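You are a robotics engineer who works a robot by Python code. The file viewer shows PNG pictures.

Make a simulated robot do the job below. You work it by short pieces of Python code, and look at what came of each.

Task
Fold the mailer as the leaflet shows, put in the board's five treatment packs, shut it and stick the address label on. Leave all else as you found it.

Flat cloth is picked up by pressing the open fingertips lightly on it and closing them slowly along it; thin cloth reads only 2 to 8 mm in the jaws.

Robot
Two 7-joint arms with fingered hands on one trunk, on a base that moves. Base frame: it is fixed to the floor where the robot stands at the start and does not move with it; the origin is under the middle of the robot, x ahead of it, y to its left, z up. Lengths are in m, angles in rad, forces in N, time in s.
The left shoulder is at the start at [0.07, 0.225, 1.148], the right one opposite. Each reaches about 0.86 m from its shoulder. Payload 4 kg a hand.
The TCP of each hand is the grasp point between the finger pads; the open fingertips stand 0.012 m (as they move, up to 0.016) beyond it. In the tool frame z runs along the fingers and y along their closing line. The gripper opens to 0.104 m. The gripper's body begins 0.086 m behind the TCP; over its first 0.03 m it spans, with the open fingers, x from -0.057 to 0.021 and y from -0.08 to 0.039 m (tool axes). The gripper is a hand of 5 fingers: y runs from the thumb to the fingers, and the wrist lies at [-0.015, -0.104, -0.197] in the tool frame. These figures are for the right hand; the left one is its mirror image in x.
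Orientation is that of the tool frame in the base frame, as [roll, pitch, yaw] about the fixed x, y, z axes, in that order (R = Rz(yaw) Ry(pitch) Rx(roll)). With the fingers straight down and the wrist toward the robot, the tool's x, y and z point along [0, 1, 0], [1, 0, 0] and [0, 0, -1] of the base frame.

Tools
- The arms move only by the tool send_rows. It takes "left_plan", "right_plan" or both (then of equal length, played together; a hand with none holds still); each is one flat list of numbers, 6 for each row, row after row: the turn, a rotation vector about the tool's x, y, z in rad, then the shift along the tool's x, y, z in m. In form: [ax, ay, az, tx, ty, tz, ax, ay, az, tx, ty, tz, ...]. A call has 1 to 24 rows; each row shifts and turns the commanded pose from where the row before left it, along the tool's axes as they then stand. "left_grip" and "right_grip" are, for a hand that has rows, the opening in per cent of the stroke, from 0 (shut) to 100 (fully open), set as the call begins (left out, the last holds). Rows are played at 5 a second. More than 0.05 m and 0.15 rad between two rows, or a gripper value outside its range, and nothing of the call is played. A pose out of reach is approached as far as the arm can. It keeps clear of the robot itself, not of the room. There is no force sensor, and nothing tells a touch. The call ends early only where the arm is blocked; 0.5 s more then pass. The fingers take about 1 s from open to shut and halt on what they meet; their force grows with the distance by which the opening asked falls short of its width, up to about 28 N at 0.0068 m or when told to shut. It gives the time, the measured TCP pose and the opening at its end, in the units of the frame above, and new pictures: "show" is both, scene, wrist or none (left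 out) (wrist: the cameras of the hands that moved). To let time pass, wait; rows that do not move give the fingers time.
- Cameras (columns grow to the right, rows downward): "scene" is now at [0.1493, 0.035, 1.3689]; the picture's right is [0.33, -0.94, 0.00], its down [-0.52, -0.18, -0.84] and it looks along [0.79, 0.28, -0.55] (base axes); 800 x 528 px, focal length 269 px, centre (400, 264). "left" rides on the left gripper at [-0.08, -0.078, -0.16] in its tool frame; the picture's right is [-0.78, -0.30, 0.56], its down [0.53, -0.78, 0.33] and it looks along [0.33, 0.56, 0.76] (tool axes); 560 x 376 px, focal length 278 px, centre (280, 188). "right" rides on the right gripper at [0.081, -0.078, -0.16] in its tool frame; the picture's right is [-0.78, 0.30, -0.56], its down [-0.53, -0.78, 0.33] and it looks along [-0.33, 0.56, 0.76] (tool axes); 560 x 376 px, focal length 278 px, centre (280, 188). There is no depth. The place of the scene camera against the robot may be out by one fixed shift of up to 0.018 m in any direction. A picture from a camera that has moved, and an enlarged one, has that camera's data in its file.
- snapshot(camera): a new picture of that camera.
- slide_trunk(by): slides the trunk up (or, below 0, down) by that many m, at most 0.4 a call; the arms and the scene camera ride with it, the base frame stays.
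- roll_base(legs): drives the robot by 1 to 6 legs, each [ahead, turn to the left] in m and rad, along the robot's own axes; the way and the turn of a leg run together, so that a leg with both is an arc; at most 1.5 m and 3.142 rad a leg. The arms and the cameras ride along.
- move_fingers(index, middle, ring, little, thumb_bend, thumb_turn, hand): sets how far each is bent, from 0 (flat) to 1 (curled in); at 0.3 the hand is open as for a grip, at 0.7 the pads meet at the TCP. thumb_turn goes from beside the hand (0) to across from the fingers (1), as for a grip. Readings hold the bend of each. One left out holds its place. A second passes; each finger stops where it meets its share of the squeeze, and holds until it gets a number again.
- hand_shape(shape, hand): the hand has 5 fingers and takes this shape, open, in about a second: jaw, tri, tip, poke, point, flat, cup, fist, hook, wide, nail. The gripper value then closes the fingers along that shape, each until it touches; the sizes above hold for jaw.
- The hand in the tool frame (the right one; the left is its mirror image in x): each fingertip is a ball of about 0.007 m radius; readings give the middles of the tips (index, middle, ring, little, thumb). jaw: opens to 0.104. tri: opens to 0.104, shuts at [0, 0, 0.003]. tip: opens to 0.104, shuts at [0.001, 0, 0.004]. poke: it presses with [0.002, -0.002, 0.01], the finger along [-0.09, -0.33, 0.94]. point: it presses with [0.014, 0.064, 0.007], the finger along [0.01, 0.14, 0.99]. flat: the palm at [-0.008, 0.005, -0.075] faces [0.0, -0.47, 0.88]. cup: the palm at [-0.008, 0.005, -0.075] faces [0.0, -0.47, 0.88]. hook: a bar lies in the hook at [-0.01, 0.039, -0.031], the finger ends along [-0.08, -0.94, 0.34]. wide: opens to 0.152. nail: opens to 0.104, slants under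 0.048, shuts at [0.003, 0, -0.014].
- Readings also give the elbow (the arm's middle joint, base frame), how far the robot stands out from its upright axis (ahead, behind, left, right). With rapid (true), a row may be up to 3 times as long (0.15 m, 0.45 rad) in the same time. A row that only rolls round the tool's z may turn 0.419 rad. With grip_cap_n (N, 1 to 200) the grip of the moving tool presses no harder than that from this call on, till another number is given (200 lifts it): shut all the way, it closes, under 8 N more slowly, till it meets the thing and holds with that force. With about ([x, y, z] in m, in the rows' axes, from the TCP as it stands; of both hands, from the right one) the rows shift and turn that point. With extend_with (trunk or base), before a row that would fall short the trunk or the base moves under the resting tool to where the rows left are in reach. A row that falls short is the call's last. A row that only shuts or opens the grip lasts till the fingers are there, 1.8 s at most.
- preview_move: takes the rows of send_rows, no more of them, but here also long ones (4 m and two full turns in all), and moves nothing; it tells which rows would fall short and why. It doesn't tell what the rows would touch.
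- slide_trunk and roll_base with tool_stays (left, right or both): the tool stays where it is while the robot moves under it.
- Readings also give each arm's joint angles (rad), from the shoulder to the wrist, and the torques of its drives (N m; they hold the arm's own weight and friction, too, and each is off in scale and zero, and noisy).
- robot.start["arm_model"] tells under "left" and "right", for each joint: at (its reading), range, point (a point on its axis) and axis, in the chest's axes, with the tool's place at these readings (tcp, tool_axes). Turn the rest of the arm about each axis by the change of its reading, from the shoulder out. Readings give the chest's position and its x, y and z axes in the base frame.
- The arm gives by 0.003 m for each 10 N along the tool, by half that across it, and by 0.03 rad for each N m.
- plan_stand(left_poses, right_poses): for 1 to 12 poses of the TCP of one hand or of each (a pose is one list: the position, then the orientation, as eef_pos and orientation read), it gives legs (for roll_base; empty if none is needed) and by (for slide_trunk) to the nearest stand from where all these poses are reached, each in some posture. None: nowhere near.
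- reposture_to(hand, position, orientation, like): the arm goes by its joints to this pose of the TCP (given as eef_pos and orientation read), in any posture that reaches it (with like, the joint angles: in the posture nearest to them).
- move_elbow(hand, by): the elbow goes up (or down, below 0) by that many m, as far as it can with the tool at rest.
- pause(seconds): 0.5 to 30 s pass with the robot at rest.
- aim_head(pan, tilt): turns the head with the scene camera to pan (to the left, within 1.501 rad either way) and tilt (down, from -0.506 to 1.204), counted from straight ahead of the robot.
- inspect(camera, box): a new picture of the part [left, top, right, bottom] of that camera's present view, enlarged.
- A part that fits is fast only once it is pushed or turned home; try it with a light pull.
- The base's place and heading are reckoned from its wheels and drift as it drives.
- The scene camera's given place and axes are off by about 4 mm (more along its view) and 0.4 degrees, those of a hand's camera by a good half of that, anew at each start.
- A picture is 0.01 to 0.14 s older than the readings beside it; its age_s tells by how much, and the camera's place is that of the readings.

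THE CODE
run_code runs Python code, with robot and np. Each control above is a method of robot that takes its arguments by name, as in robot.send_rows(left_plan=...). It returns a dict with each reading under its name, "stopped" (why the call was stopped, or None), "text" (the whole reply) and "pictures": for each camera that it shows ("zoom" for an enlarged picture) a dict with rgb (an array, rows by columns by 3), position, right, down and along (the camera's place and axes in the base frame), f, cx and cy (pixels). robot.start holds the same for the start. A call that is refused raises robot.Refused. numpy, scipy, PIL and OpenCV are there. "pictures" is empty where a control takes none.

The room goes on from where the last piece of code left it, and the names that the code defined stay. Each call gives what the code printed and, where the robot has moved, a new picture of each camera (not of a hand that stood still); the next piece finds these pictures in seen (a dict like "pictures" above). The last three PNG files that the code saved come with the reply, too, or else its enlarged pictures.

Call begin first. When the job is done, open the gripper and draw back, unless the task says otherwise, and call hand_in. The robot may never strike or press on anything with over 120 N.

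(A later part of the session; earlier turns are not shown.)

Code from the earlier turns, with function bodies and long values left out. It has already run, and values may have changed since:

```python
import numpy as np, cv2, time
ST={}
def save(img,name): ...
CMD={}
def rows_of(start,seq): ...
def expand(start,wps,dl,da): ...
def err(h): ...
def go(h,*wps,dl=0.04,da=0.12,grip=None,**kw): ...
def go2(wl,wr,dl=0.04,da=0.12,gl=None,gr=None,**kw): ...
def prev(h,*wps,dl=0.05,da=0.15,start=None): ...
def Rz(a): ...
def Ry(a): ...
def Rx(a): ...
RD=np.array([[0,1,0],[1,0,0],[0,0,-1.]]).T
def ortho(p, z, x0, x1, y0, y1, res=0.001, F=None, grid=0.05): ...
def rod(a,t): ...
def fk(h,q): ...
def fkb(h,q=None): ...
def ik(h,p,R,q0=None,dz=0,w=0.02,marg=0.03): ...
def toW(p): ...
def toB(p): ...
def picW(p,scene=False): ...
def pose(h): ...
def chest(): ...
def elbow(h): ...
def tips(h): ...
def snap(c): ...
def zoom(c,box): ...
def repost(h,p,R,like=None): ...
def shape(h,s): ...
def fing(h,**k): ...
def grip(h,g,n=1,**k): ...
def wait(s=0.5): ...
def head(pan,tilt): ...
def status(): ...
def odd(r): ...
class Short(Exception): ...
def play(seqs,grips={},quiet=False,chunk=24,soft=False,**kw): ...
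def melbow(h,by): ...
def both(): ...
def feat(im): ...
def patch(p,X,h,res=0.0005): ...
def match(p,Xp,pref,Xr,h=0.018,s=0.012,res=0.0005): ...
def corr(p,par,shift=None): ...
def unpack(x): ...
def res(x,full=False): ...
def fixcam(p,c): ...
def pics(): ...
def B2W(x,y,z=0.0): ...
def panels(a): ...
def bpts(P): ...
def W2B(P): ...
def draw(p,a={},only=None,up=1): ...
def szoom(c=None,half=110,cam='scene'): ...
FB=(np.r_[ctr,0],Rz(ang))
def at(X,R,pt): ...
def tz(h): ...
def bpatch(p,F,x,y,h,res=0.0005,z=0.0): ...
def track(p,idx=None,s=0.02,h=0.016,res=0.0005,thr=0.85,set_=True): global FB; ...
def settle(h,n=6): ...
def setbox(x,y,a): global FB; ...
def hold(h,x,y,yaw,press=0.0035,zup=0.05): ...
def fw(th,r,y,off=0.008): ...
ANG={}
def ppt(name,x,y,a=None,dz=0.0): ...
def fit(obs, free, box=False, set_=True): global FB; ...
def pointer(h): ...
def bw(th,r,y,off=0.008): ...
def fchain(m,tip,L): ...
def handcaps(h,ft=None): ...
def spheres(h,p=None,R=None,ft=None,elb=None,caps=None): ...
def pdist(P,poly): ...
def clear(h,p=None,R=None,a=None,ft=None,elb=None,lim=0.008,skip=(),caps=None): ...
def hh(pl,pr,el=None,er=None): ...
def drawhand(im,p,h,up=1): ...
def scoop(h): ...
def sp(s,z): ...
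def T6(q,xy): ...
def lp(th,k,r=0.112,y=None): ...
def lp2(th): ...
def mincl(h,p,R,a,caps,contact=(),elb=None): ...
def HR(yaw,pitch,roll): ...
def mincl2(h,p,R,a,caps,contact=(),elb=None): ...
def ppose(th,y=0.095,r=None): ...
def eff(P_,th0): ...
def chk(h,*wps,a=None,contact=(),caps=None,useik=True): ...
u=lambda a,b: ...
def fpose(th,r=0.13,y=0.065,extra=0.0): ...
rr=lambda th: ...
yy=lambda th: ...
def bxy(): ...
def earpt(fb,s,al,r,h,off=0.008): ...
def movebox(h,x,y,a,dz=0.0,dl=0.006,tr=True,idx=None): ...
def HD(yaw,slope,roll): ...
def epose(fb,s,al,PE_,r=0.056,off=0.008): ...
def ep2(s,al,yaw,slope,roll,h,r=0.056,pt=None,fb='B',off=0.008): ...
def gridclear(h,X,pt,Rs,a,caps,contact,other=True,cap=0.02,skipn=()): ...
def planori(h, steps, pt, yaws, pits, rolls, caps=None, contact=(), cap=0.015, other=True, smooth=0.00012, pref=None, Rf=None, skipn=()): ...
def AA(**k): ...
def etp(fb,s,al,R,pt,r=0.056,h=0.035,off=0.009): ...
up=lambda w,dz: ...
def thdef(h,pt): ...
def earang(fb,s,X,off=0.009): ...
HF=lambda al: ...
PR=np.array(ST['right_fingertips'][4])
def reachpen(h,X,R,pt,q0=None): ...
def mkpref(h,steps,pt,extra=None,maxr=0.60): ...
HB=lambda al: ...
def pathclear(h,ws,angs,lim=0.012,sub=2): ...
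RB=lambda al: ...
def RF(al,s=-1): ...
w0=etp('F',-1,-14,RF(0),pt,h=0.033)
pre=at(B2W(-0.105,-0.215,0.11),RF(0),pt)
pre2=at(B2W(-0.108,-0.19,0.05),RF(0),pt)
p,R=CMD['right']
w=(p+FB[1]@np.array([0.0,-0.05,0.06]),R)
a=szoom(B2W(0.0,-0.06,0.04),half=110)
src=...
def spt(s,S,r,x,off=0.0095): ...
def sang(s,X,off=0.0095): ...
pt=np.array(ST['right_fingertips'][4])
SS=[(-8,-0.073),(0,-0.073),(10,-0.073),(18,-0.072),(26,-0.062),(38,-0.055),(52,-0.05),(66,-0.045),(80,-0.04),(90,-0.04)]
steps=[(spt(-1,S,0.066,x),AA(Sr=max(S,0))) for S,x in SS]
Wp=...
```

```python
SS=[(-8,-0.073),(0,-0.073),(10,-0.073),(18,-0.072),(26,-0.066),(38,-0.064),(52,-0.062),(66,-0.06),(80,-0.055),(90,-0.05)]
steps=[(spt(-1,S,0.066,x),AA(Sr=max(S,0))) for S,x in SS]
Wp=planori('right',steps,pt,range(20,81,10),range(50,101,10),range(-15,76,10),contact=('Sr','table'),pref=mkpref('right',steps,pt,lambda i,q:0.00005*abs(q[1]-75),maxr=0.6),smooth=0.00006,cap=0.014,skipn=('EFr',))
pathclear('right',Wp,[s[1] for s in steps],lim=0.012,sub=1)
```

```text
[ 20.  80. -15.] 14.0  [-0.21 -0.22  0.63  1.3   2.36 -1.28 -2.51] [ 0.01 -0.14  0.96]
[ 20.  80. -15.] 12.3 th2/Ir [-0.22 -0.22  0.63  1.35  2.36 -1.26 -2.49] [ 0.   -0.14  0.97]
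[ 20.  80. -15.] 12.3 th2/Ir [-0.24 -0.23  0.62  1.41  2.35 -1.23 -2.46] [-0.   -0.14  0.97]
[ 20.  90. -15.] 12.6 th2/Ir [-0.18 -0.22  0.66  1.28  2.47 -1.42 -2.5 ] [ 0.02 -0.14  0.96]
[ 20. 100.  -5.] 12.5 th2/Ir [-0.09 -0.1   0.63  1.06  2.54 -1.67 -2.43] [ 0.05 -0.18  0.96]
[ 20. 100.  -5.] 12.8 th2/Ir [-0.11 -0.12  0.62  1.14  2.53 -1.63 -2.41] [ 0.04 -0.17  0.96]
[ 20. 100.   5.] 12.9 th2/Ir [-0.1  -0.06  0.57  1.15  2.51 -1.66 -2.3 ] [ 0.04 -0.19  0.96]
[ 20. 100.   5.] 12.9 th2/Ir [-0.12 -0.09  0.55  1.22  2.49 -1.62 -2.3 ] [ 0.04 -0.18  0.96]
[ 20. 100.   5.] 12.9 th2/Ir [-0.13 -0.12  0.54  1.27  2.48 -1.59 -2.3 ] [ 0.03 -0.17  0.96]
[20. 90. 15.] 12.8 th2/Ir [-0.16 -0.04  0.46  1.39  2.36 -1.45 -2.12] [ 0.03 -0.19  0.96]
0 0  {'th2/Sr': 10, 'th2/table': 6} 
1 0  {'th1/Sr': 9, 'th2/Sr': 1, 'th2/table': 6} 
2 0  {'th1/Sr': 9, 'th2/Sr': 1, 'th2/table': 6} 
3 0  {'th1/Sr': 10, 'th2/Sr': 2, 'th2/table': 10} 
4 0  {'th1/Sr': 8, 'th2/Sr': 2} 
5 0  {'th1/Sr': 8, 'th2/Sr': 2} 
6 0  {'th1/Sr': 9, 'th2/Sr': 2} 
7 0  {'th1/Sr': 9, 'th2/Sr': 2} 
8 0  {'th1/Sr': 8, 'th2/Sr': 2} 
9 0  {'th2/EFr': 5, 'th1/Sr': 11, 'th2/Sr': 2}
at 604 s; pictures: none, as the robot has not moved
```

```python
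RS=lambda S,s=-1:HR(-s*np.interp(S,[0,90],[27,27]),np.interp(S,[0,18,30,66,90],[85,90,97,98,92]),-s*np.interp(S,[0,40,90],[0,0,15]))
w1=at(B2W(-0.13,-0.19,0.08),HR(40,70,0),pt);w2=at(B2W(-0.115,-0.181,-0.022),RS(0),pt);w3=at(B2W(-0.095,-0.181,-0.021),RS(0),pt)
r=prev('right',w1,w2,w3,at(spt(-1,-8,0.066,-0.073),RS(0),pt),at(spt(-1,45,0.066,-0.062),RS(45),pt),at(spt(-1,90,0.066,-0.05),RS(90),pt));print(r['text'][-400:])
if chk('right',w1,w2,w3)>0.008:
    go('right',w1,w2,dl=0.03,quiet=True);go('right',w3,dl=0.01)
    a=szoom(B2W(-0.07,-0.18,0.0),half=50);save(drawhand(draw(a,ANG,up=1.5),a,'right',1.5),'a.png')
    b=snap('right');save(drawhand(draw(b,ANG,up=2),b,'right',2),'b.png')
```

```text
every row is in reach
right fingertips at the last pose, as now bent (base frame): [[0.718, 0.173, 0.93], [0.734, 0.17, 0.928], [0.747, 0.161, 0.926], [0.757, 0.154, 0.925], [0.743, 0.226, 0.867]]
chk right min clear 20.3 mm th2/Sr step 19 / 20 ik 0.000 elb y -0.34 z 0.96 q [-0.17  0.03  0.53  1.09  2.41 -1.57 -2.31]
right at [ 0.3904 -0.244   0.8506] err mm [-0.1  1.8 -1.5] rot [-0.001 -0.008  0.003] w 0.0703 elb [ 0.02 -0.22  0.96]
at 608 s; pictures: scene, right, a.png, b.png
```

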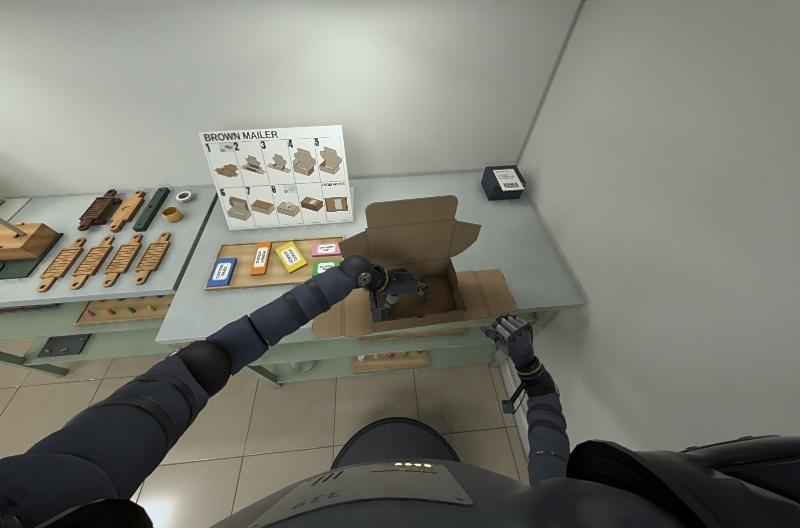

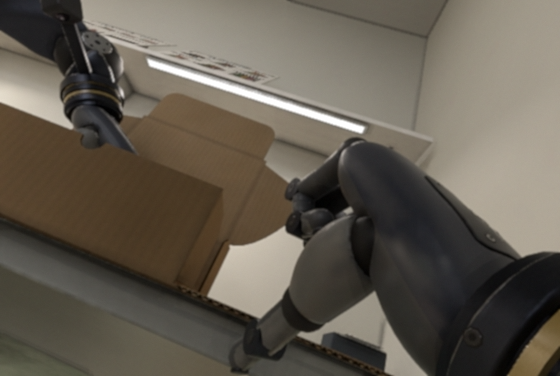

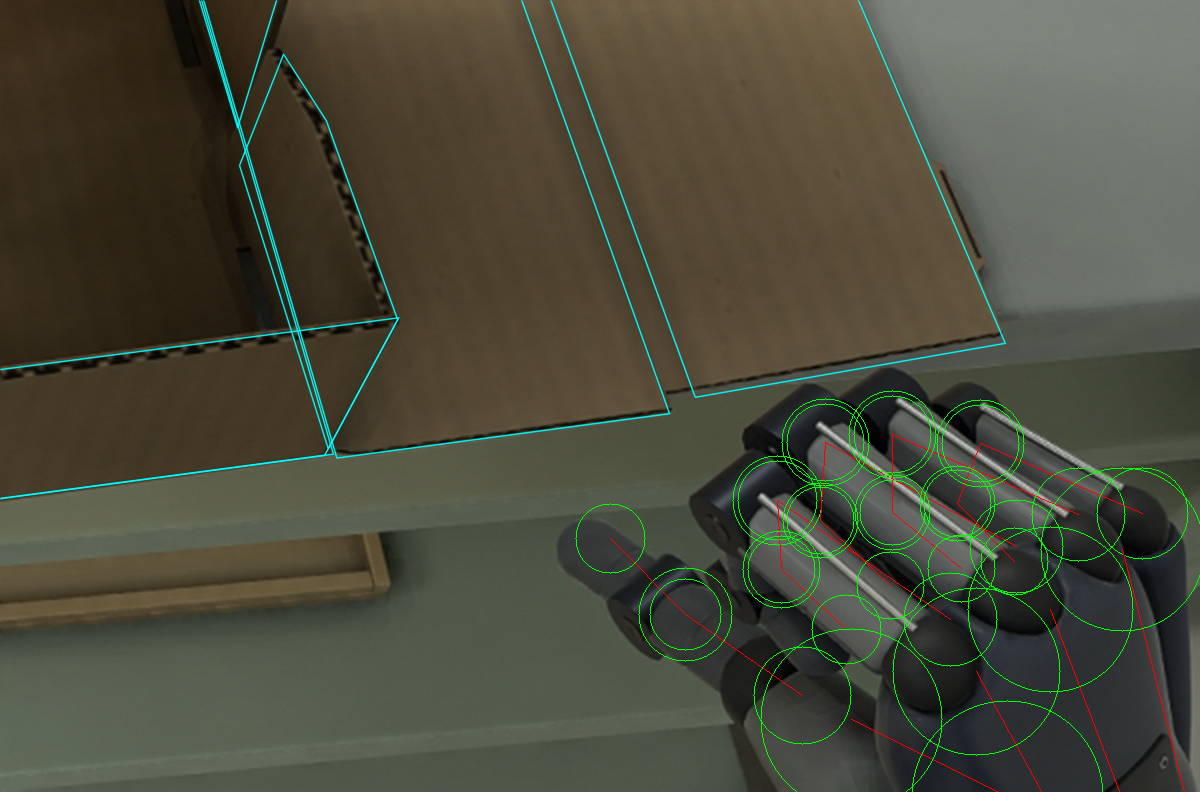

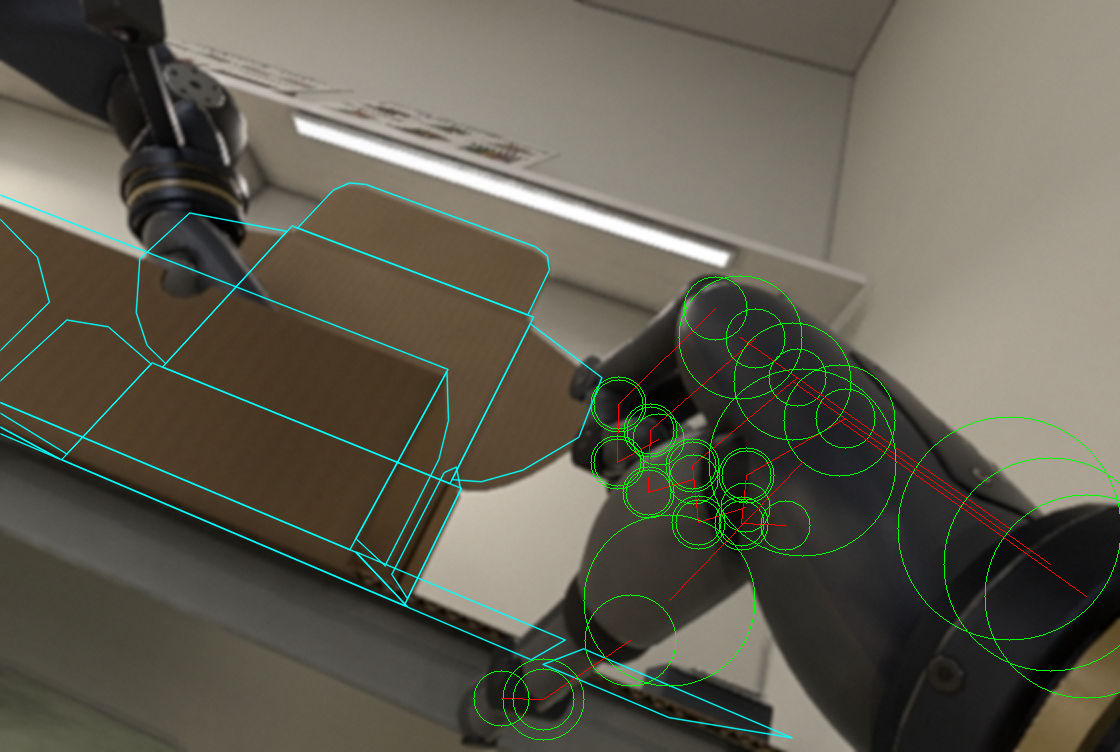

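```python
XS=lambda S:np.interp(S,[-8,16,28,60,90],[-0.0705,-0.070,-0.063,-0.060,-0.052])
def sw(S,pt,s=-1,r=0.066): return at(spt(s,S,r,XS(S)),RS(S,s),pt)
go('right',sw(-9,pt),dl=0.008);print(thdef('right',pt))
go('right',*[sw(S,pt) for S in (-4,0,4,8,12,16,20,26)],dl=0.005);print(thdef('right',pt),sang(-1,tips('right')[4]))
a=szoom(B2W(-0.02,-0.17,0.02),half=70);save(draw(a,AA(Sr=26),up=1.5),'a.png')
```

```text
right at [ 0.4132 -0.2427  0.8505] err mm [-1.7  1.3 -1.9] rot [-0.001 -0.008  0.007] w 0.0703 elb [ 0.04 -0.23  0.96]
[0. 0. 0.]
right at [ 0.4091 -0.2483  0.8909] err mm [-2.   1.  -2.1] rot [ 0.    -0.005  0.005] w 0.071 elb [ 0.05 -0.22  0.95]
[ 1.2 -2.4 -2.1] S 22.8 r 0.0635 x -0.0680
at 612 s; pictures: scene, right, a.png
```

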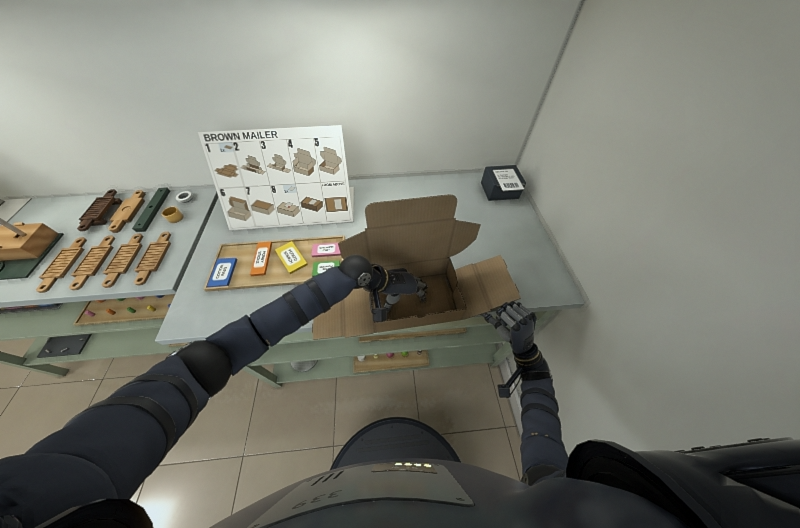

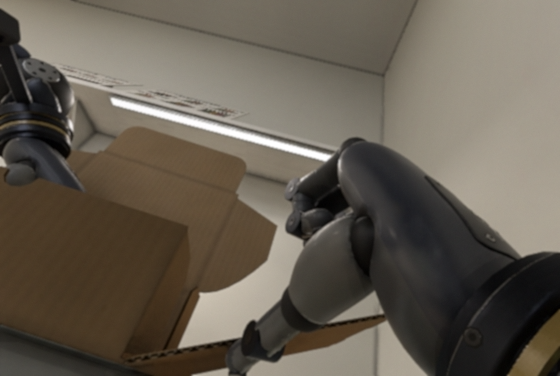

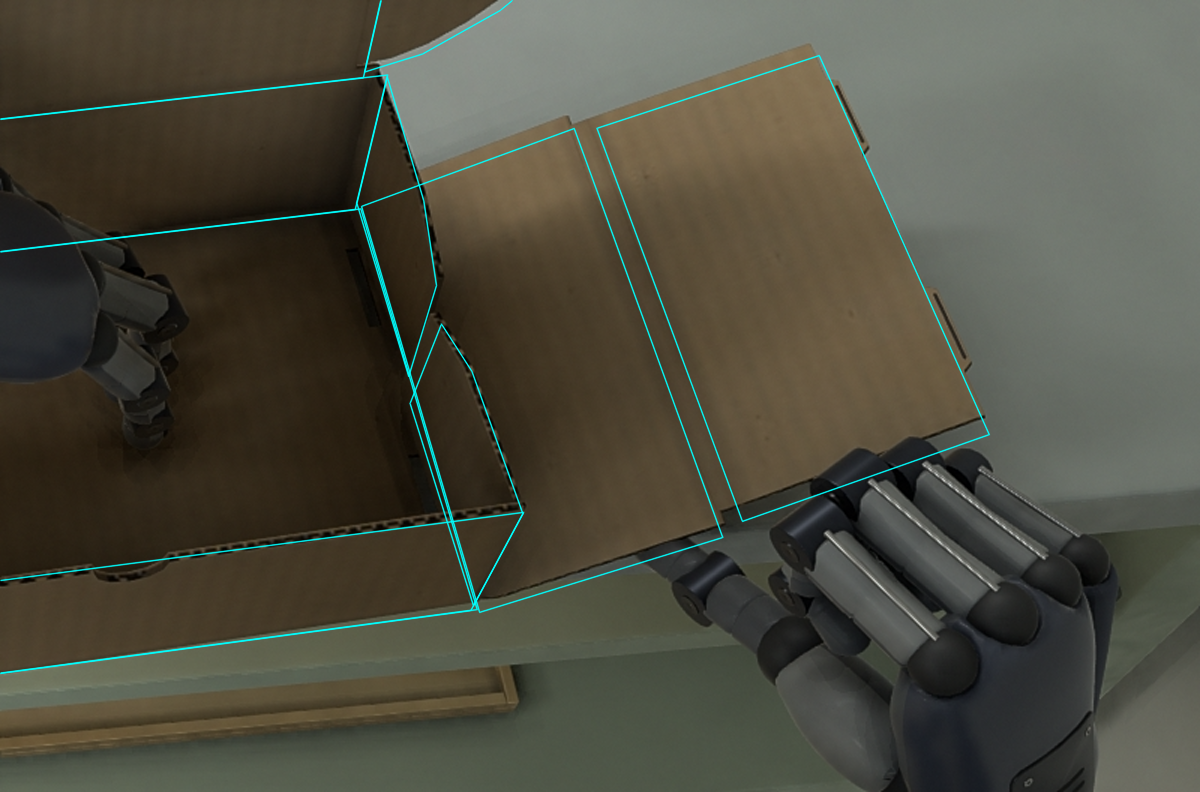

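```python
XS=lambda S:np.interp(S,[-8,16,28,40,60,90],[-0.0705,-0.070,-0.061,-0.056,-0.054,-0.05])
pt=np.array(ST['right_fingertips'][4])
go('right',*[sw(S,pt) for S in (28,34,40,47,54,60)],dl=0.007);print(thdef('right',pt),sang(-1,tips('right')[4]))
a=szoom(B2W(-0.02,-0.13,0.05),half=80);save(draw(a,AA(Sr=60),up=1.5),'a.png')
```

```text
right at [ 0.4172 -0.228   0.925 ] err mm [-1.3  0.4 -2.3] rot [-0.004 -0.001 -0.004] w 0.071 elb [ 0.05 -0.21  0.96]
[-2.2  0.8 -0.1] S 58.0 r 0.0660 x -0.0542
at 615 s; pictures: scene, right, left, a.png
```

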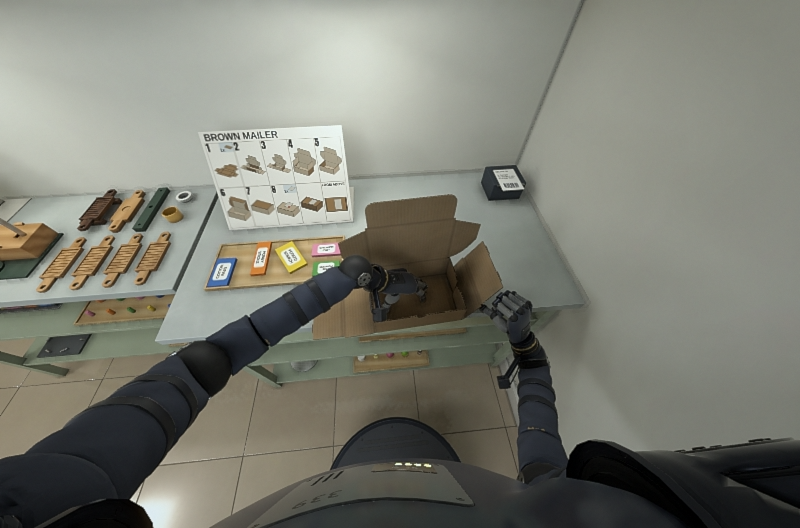

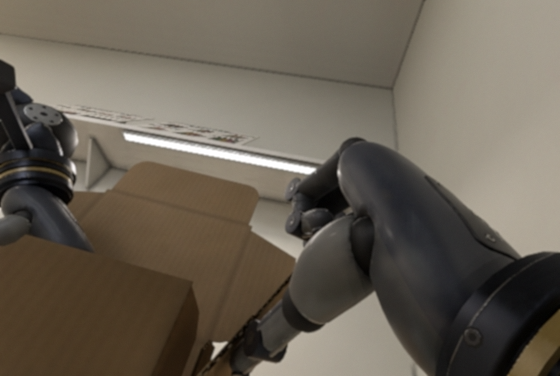

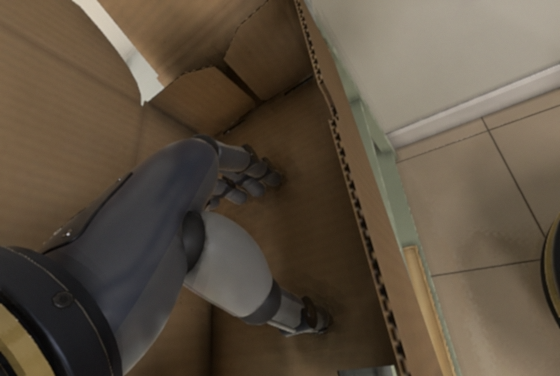

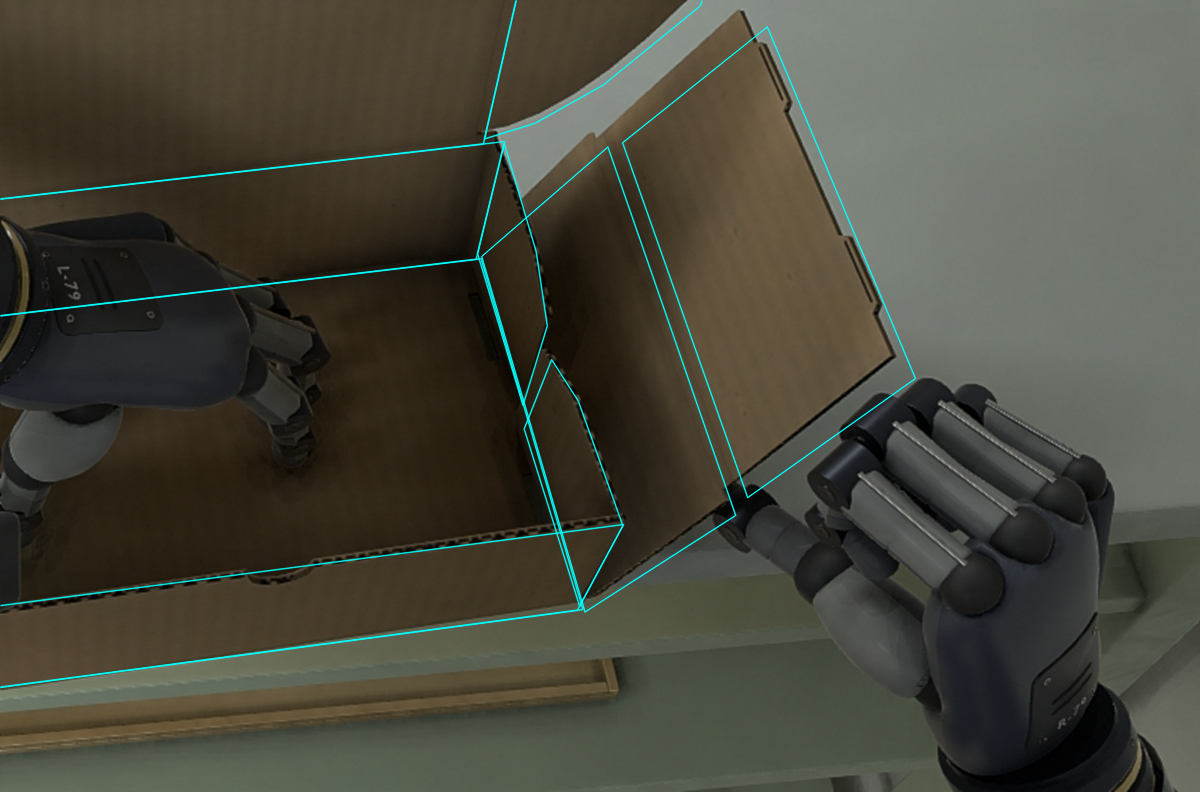

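```python
ANG['Sr']=62
fit([(a,'Sr',76,-193,*u(592,133)),(a,'Ir',70,-274,*u(742,10)),(a,'Ir',-70,-274,*u(893,355)),(a,'base',-75,-116,*u(583,600)),(a,'F',-151,-114,*u(622,518)),(a,'B',151,-114,*u(500,137)),(a,'F',-151,0,*u(278,567))],['Sr','F','B'],box=True,set_=False)
setbox(0.4738,-0.0684,3.1);ANG['F']=88
pt=np.array(ST['right_fingertips'][4])
go('right',*[sw(S,pt) for S in (66,72,78)],dl=0.007);print(thdef('right',pt),sang(-1,tips('right')[4]))
a=szoom(B2W(-0.0,-0.13,0.07),half=80);save(draw(a,AA(Sr=80),up=1.5),'a.png')
```

```text
{'Sr': 62.9, 'F': 85.9, 'B': 90.4} box [ 0.4753 -0.0682] 3.32 res mm [0.5 0.3 1.1 1.2 0.7 0.3 0.2]
right at [ 0.4221 -0.2053  0.9341] err mm [-2.3  1.5 -2.7] rot [-0.004 -0.005  0.006] w 0.0709 elb [ 0.05 -0.22  0.95]
[0. 0. 0.] S 78.7 r 0.0630 x -0.0535
at 616 s; pictures: scene, right, a.png
```

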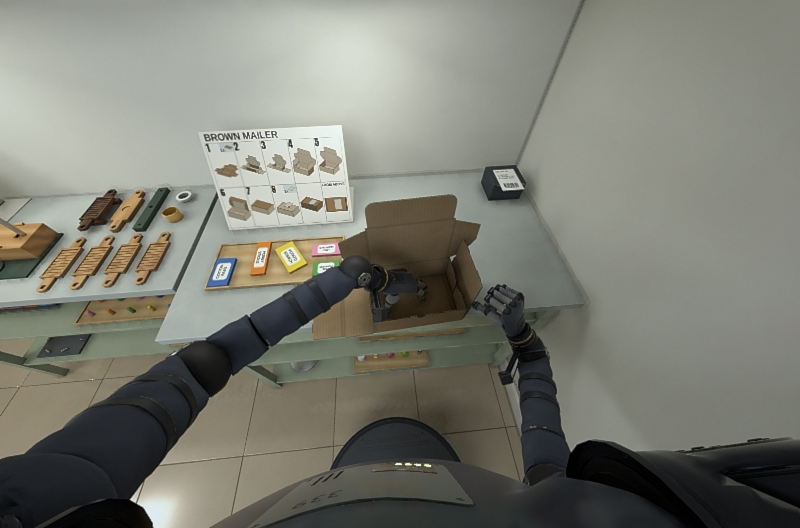

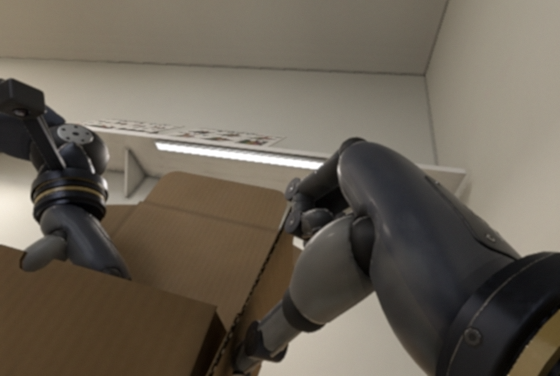

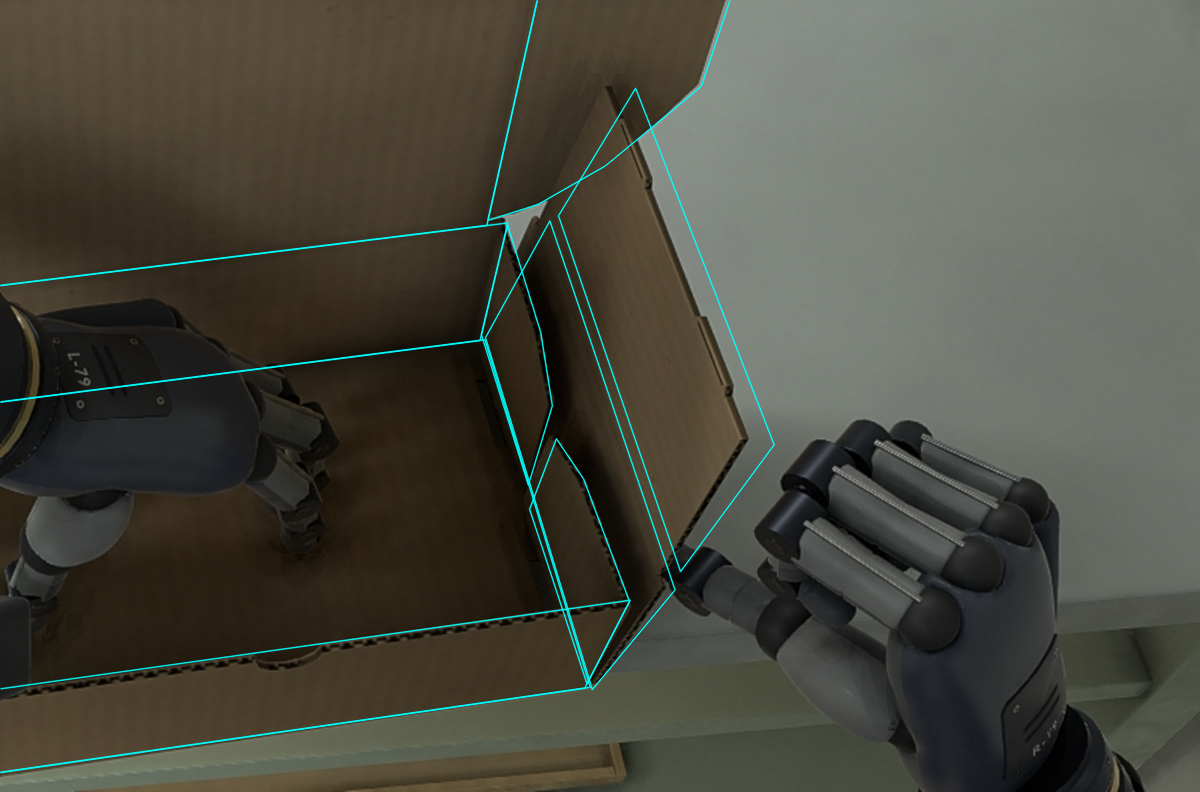

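```python
go('right',*[sw(S,pt) for S in (82,86)],dl=0.004);print(thdef('right',pt),sang(-1,tips('right')[4]))
a=szoom(B2W(-0.0,-0.13,0.07),half=80);save(draw(a,AA(Sr=90),up=1.5),'b.png')
go('right',*[sw(S,pt) for S in (75,62,50,40)],dl=0.012,quiet=True)
p,R=CMD['right'];go('right',(p+FB[1]@np.array([-0.06,0,0]),R),dl=0.02)
ANG['Sr']=57
a=szoom(B2W(-0.0,-0.08,0.07),half=110);save(draw(a,ANG,up=1.5),'a.png')
```

```text
right at [ 0.4246 -0.196   0.9373] err mm [-2.3  0.6 -2.1] rot [-0.002 -0.006 -0.006] w 0.0708 elb [ 0.05 -0.23  0.95]
[-1.4  0.   0.5] S 85.7 r 0.0640 x -0.0511
right at [ 0.3592 -0.2434  0.9063] err mm [-1.7  2.  -3. ] rot [ 0.001 -0.006  0.004] w 0.0702 elb [ 0.   -0.21  0.96]
at 621 s; pictures: scene, right, b.png, a.png
```

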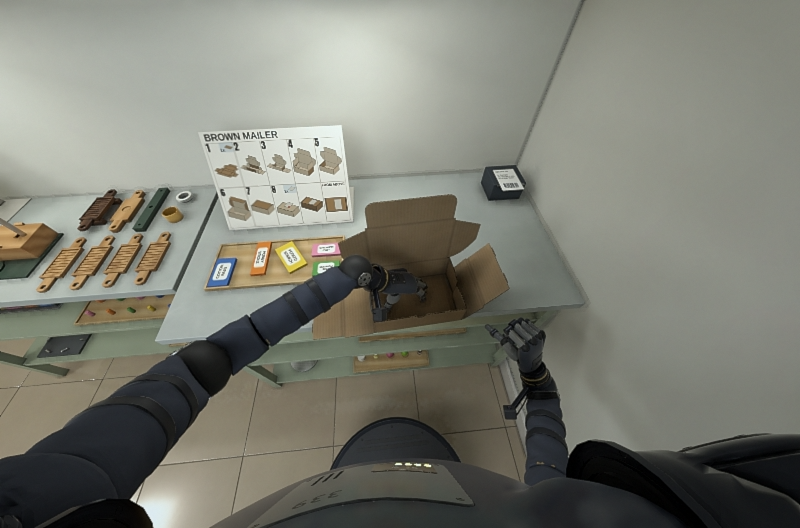

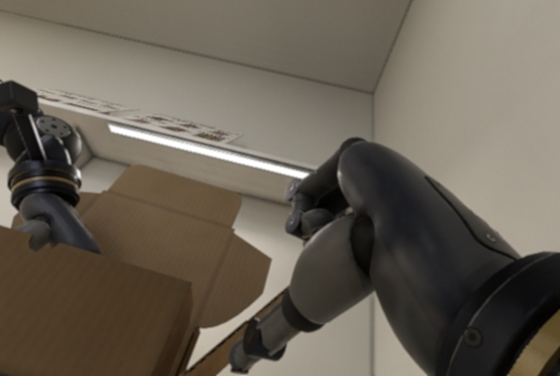

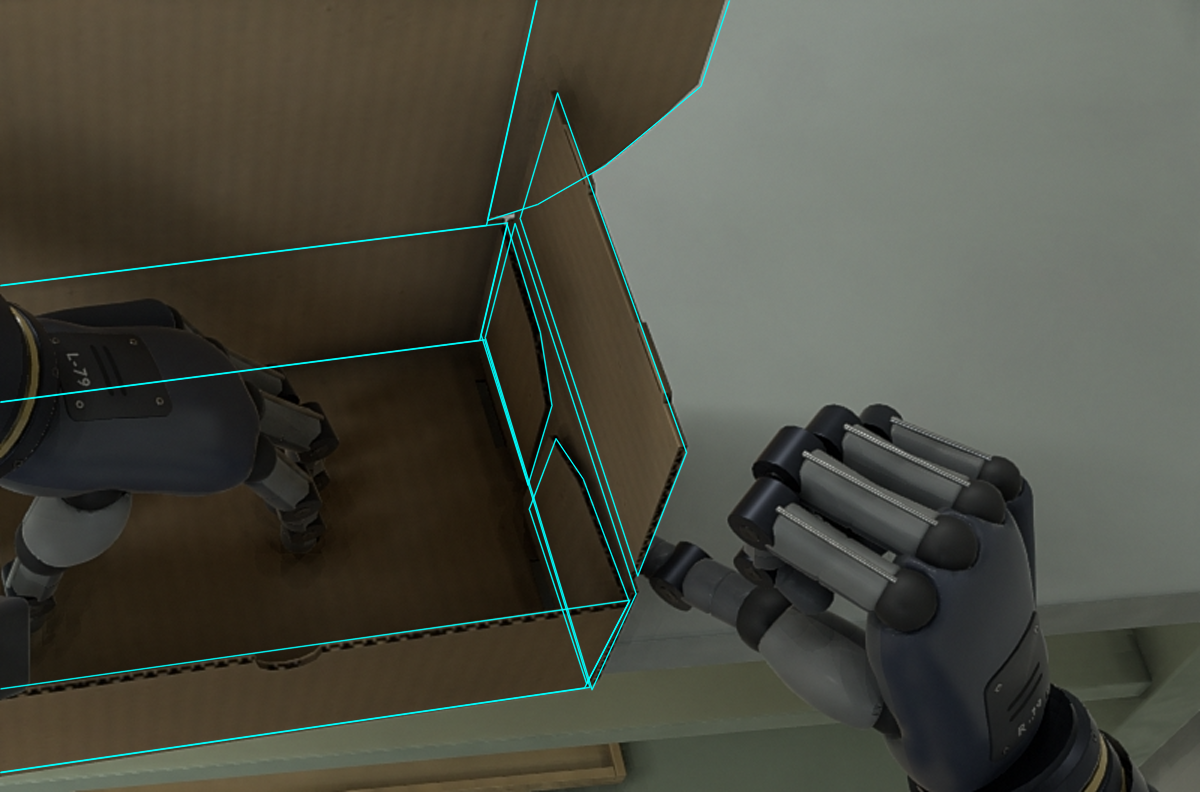

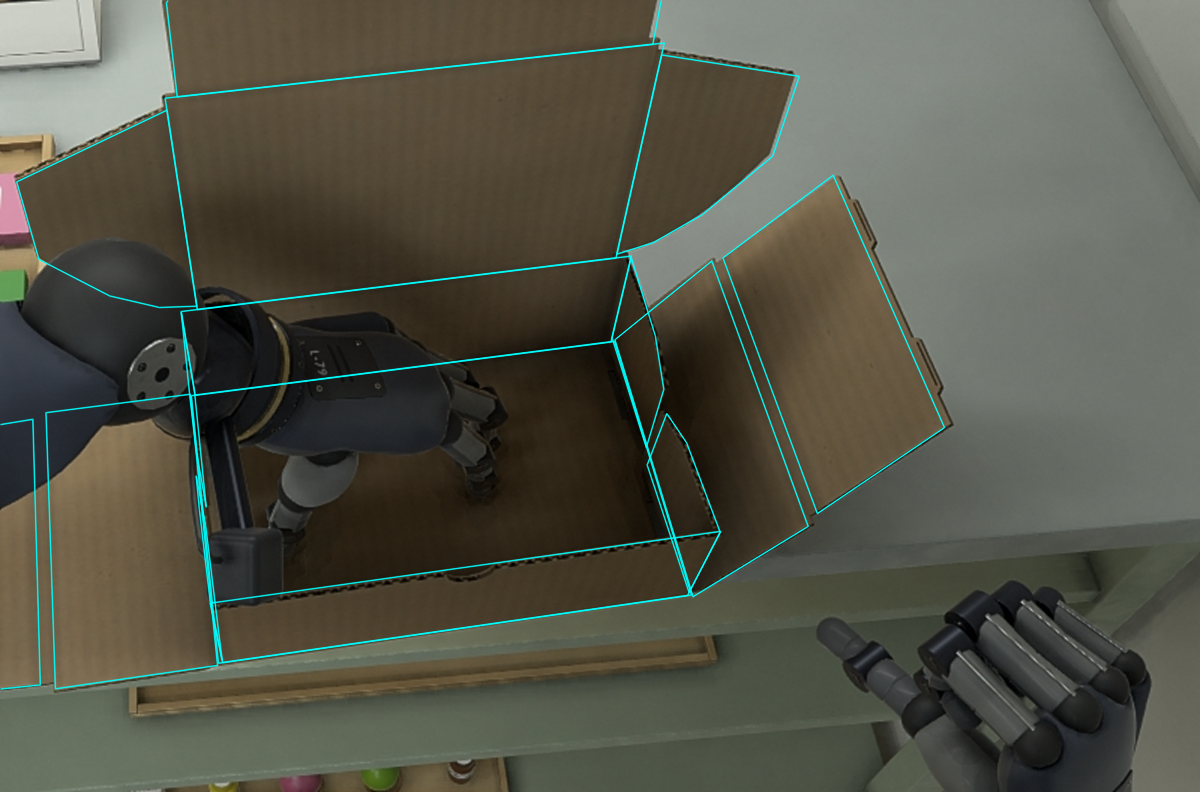

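```python
ANG['Sr']=56
pt=np.array(ST['right_fingertips'][4]);Rn=HR(25,85,0)
w1=at(B2W(-0.125,-0.075,0.06),Rn,pt);w2=at(fw(85,0.06,-0.075,0.0095),Rn,pt);w3=at(fw(95,0.06,-0.075,0.0095),Rn,pt)
print(clear('right',*w3,a=AA(F=95),lim=0.02),hh(pose('left'),w3,elbow('left')))
if chk('right',w1,w2)>0.001:
    go('right',w1,dl=0.03,quiet=True);go('right',w2,dl=0.012,quiet=True);go('right',w3,dl=0.003);print(thdef('right',pt))
    a=szoom(B2W(-0.02,-0.05,0.05),half=80);save(draw(a,AA(F=93),up=1.5),'b.png')
    go('right',w1,dl=0.02,quiet=True)
    a=szoom(B2W(-0.02,-0.05,0.05),half=80);save(draw(a,AA(F=90),up=1.5),'a.png')
```

```text
{'th1/F': 19, 'th2/F': 1} (74, 'idx1', 'th2')
chk right min clear 4.7 mm th2/F step 11 / 12 ik 0.000 elb y -0.20 z 0.96 q [-0.35 -0.23  0.41  1.61  2.29 -1.29 -2.25]
right at [ 0.4026 -0.1389  0.931 ] err mm [-2.4  0.5 -1.9] rot [-0.    -0.008 -0.001] w 0.0703 elb [-0.05 -0.2   0.97]
[0. 0. 0.]
at 625 s; pictures: scene, right, b.png, a.png
```

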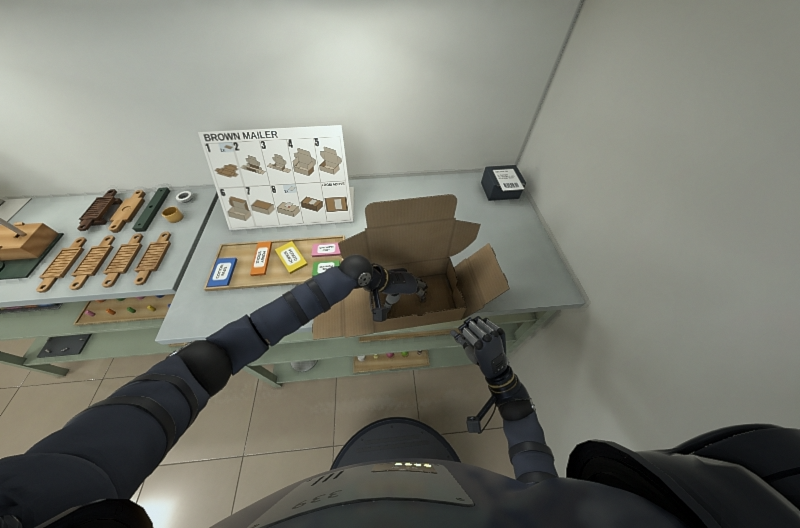

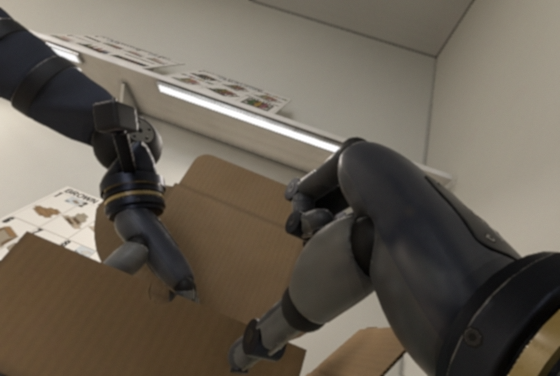

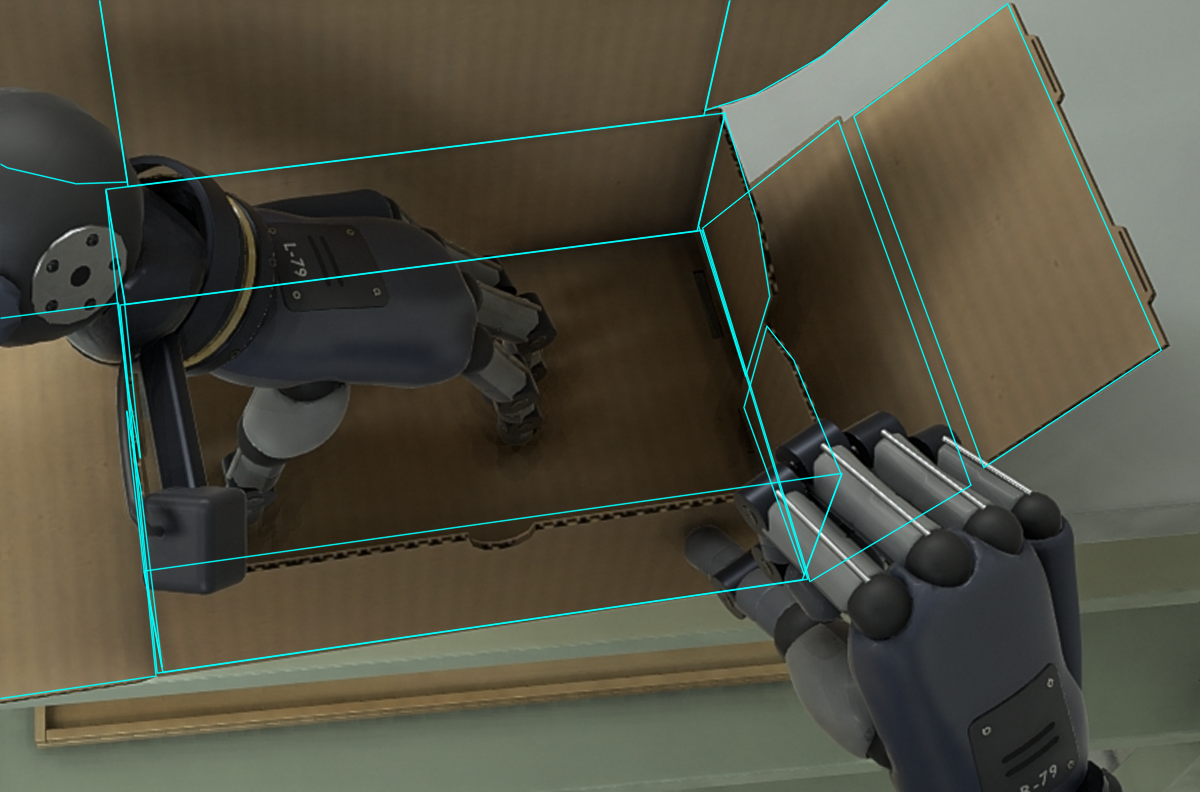

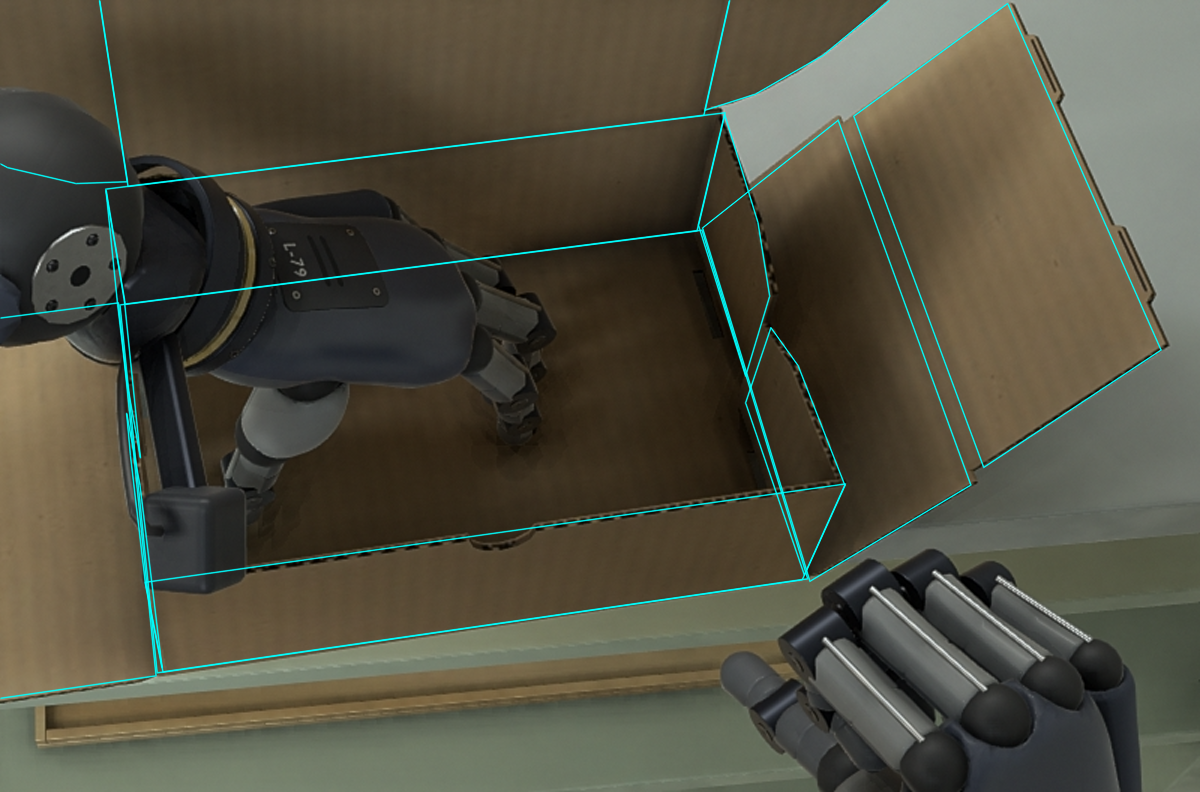

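```python
ANG['F']=90.5
p,R=CMD['left']
w1=(p+[0,0,0.012],R);w2=(p+[-0.005,0,0.11],R);w3=(B2W(-0.08,0.19,0.14),HR(-55,35,0))
chk('left',w1,w2,w3,contact=(('','base'),))
go('left',w1,dl=0.006,quiet=True);go('left',w2,w3,dl=0.03)
w=(B2W(-0.13,-0.11,0.19),HR(50,40,0));chk('right',w);go('right',w,quiet=True)
shape('right','jaw');grip('right',88,n=2,quiet=True)
fing('left',index=1,middle=1,ring=1,little=1,thumb_bend=0.15);settle('left');settle('right')
print(ST['left_fingertips'],ST['right_fingertips'])
Rh=FB[1]@Rz(78)@RD
w1=(B2W(-0.03,-0.05,0.14),Rh);w2=(B2W(-0.008,-0.028,0.11),Rh);w3=(B2W(-0.008,-0.028,0.025),Rh)
chk('right',w1,w2,w3)
a=szoom(B2W(0.0,0.0,0.04),half=150);save(draw(a,ANG,up=1.5),'a.png')
```

```text
chk left min clear 2.4 mm th2/base step 0 / 25 ik 0.000 elb y 0.31 z 1.04 q [-0.03  0.95 -0.66  2.21  0.76 -0.24 -0.09]
left at [0.3846 0.1162 0.9439] err mm [ 0.9 -0.8 -0.3] rot [ 0.003 -0.005  0.002] w 0.0898 elb [0.07 0.51 1.09]
chk right min clear 48.2 mm th2/F step 0 / 9 ik 0.000 elb y -0.49 z 0.99 q [-0.73  1.05  0.18  2.23  2.34 -0.43 -1.56]
[[-0.0049, -0.0065, -0.0556], [0.0103, -0.0065, -0.0558], [0.0241, -0.0097, -0.0635], [0.0332, -0.0181, -0.0537], [0.0014, -0.0703, -0.0028]] [[0.006, 0.0477, 0.0058], [-0.0111, 0.0527, 0.0046], [-0.0271, 0.0531, 0.0004], [-0.043, 0.0533, -0.0174], [0.0007, -0.0542, 0.0024]]
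chk right min clear 12.2 mm idx3/base step 22 / 23 ik 0.000 elb y -0.50 z 1.05 q [ 0.51  0.6  -0.8   1.56  1.26 -1.11 -0.91]
at 638 s; pictures: scene, right, left, a.png
```

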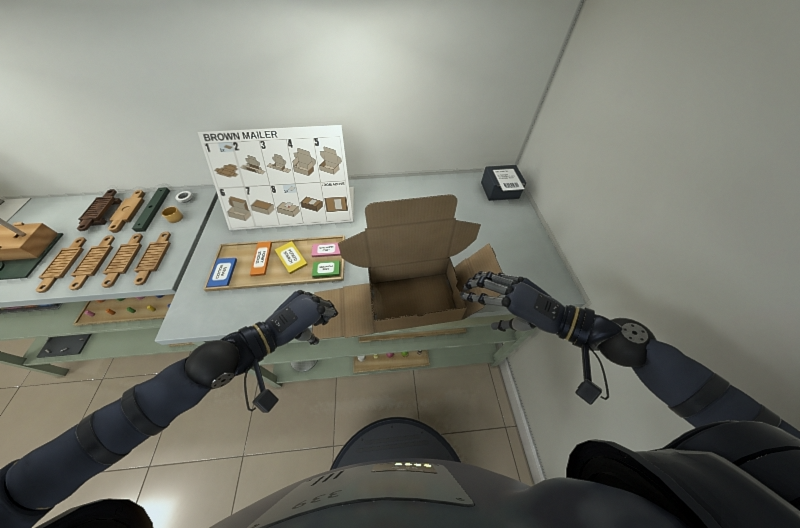

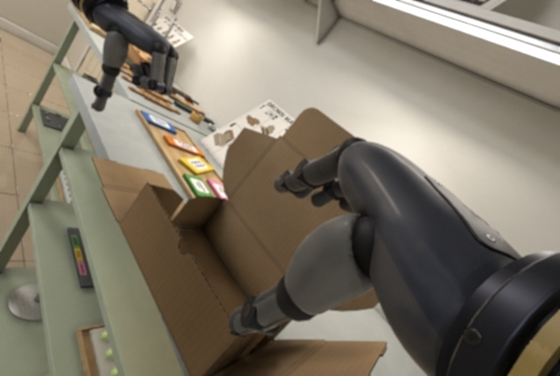

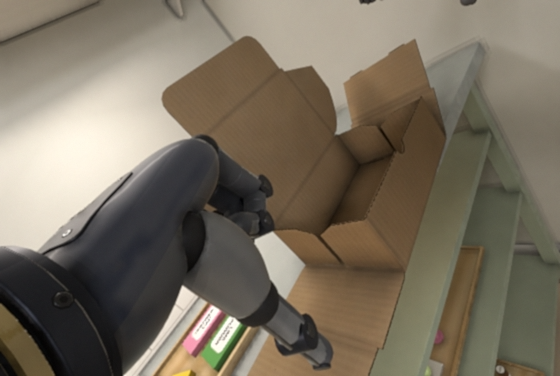

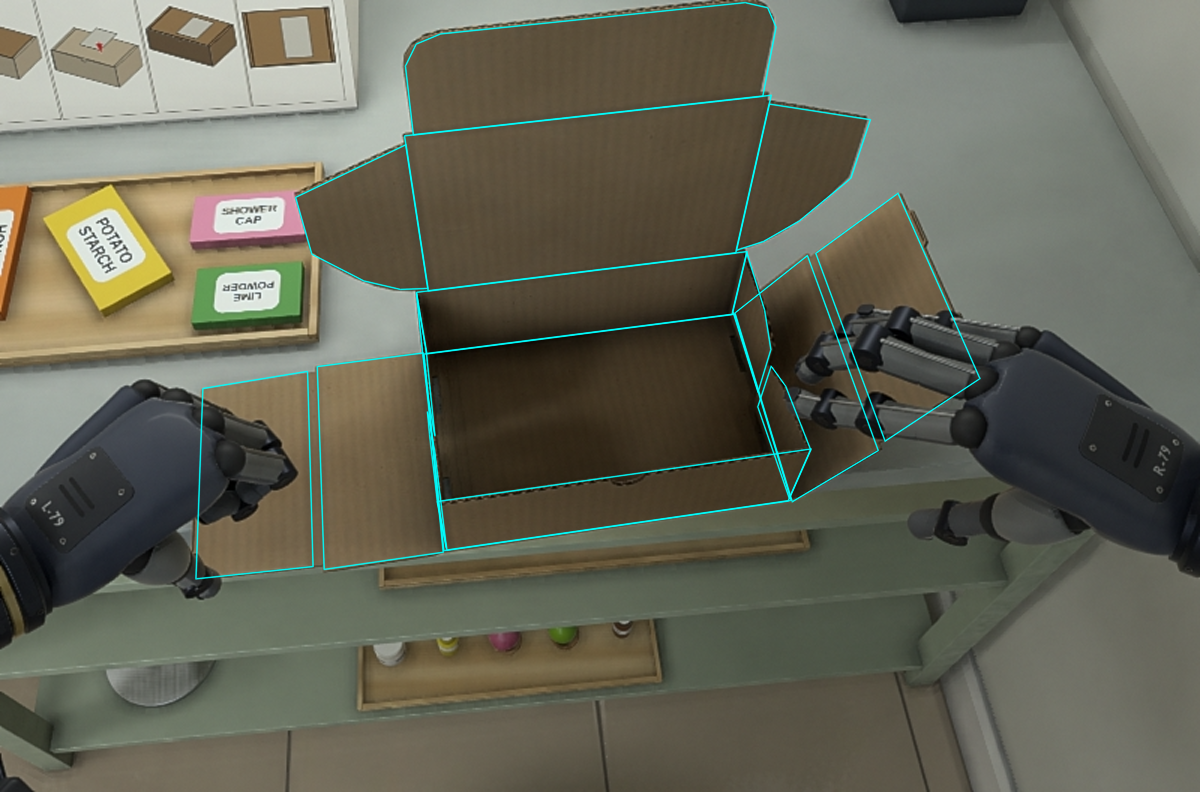

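```python
status()
if elbow('right')[1]<-0.43: melbow('right',-0.05)
chk('right',w1,w2,w3)
```

```text
left [0.3833 0.1173 0.9436] elbow [0.0689 0.5126 1.0885] q [-0.023, 0.965, -0.672, 2.218, 0.703, -0.236, -0.028] bend [0.99, 1.0, 1.0, 0.93, 0.19, 1.0]
right [ 0.3479 -0.1833  0.9924] elbow [-0.0407 -0.4792  1.1406] q [-0.73, 0.997, 0.194, 2.238, 2.265, -0.457, -1.508] bend [0.35, 0.35, 0.35, 0.35, 0.34, 0.98]
right elbow [-0.0635 -0.4447  1.0984] [-0.665, 0.819, 0.246, 2.238, 2.011, -0.623, -1.304] {}
chk right min clear 12.2 mm idx3/base step 22 / 23 ik 0.000 elb y -0.48 z 1.03 q [ 0.46  0.55 -0.71  1.57  1.21 -1.17 -0.93]
at 640 s; pictures: scene
```

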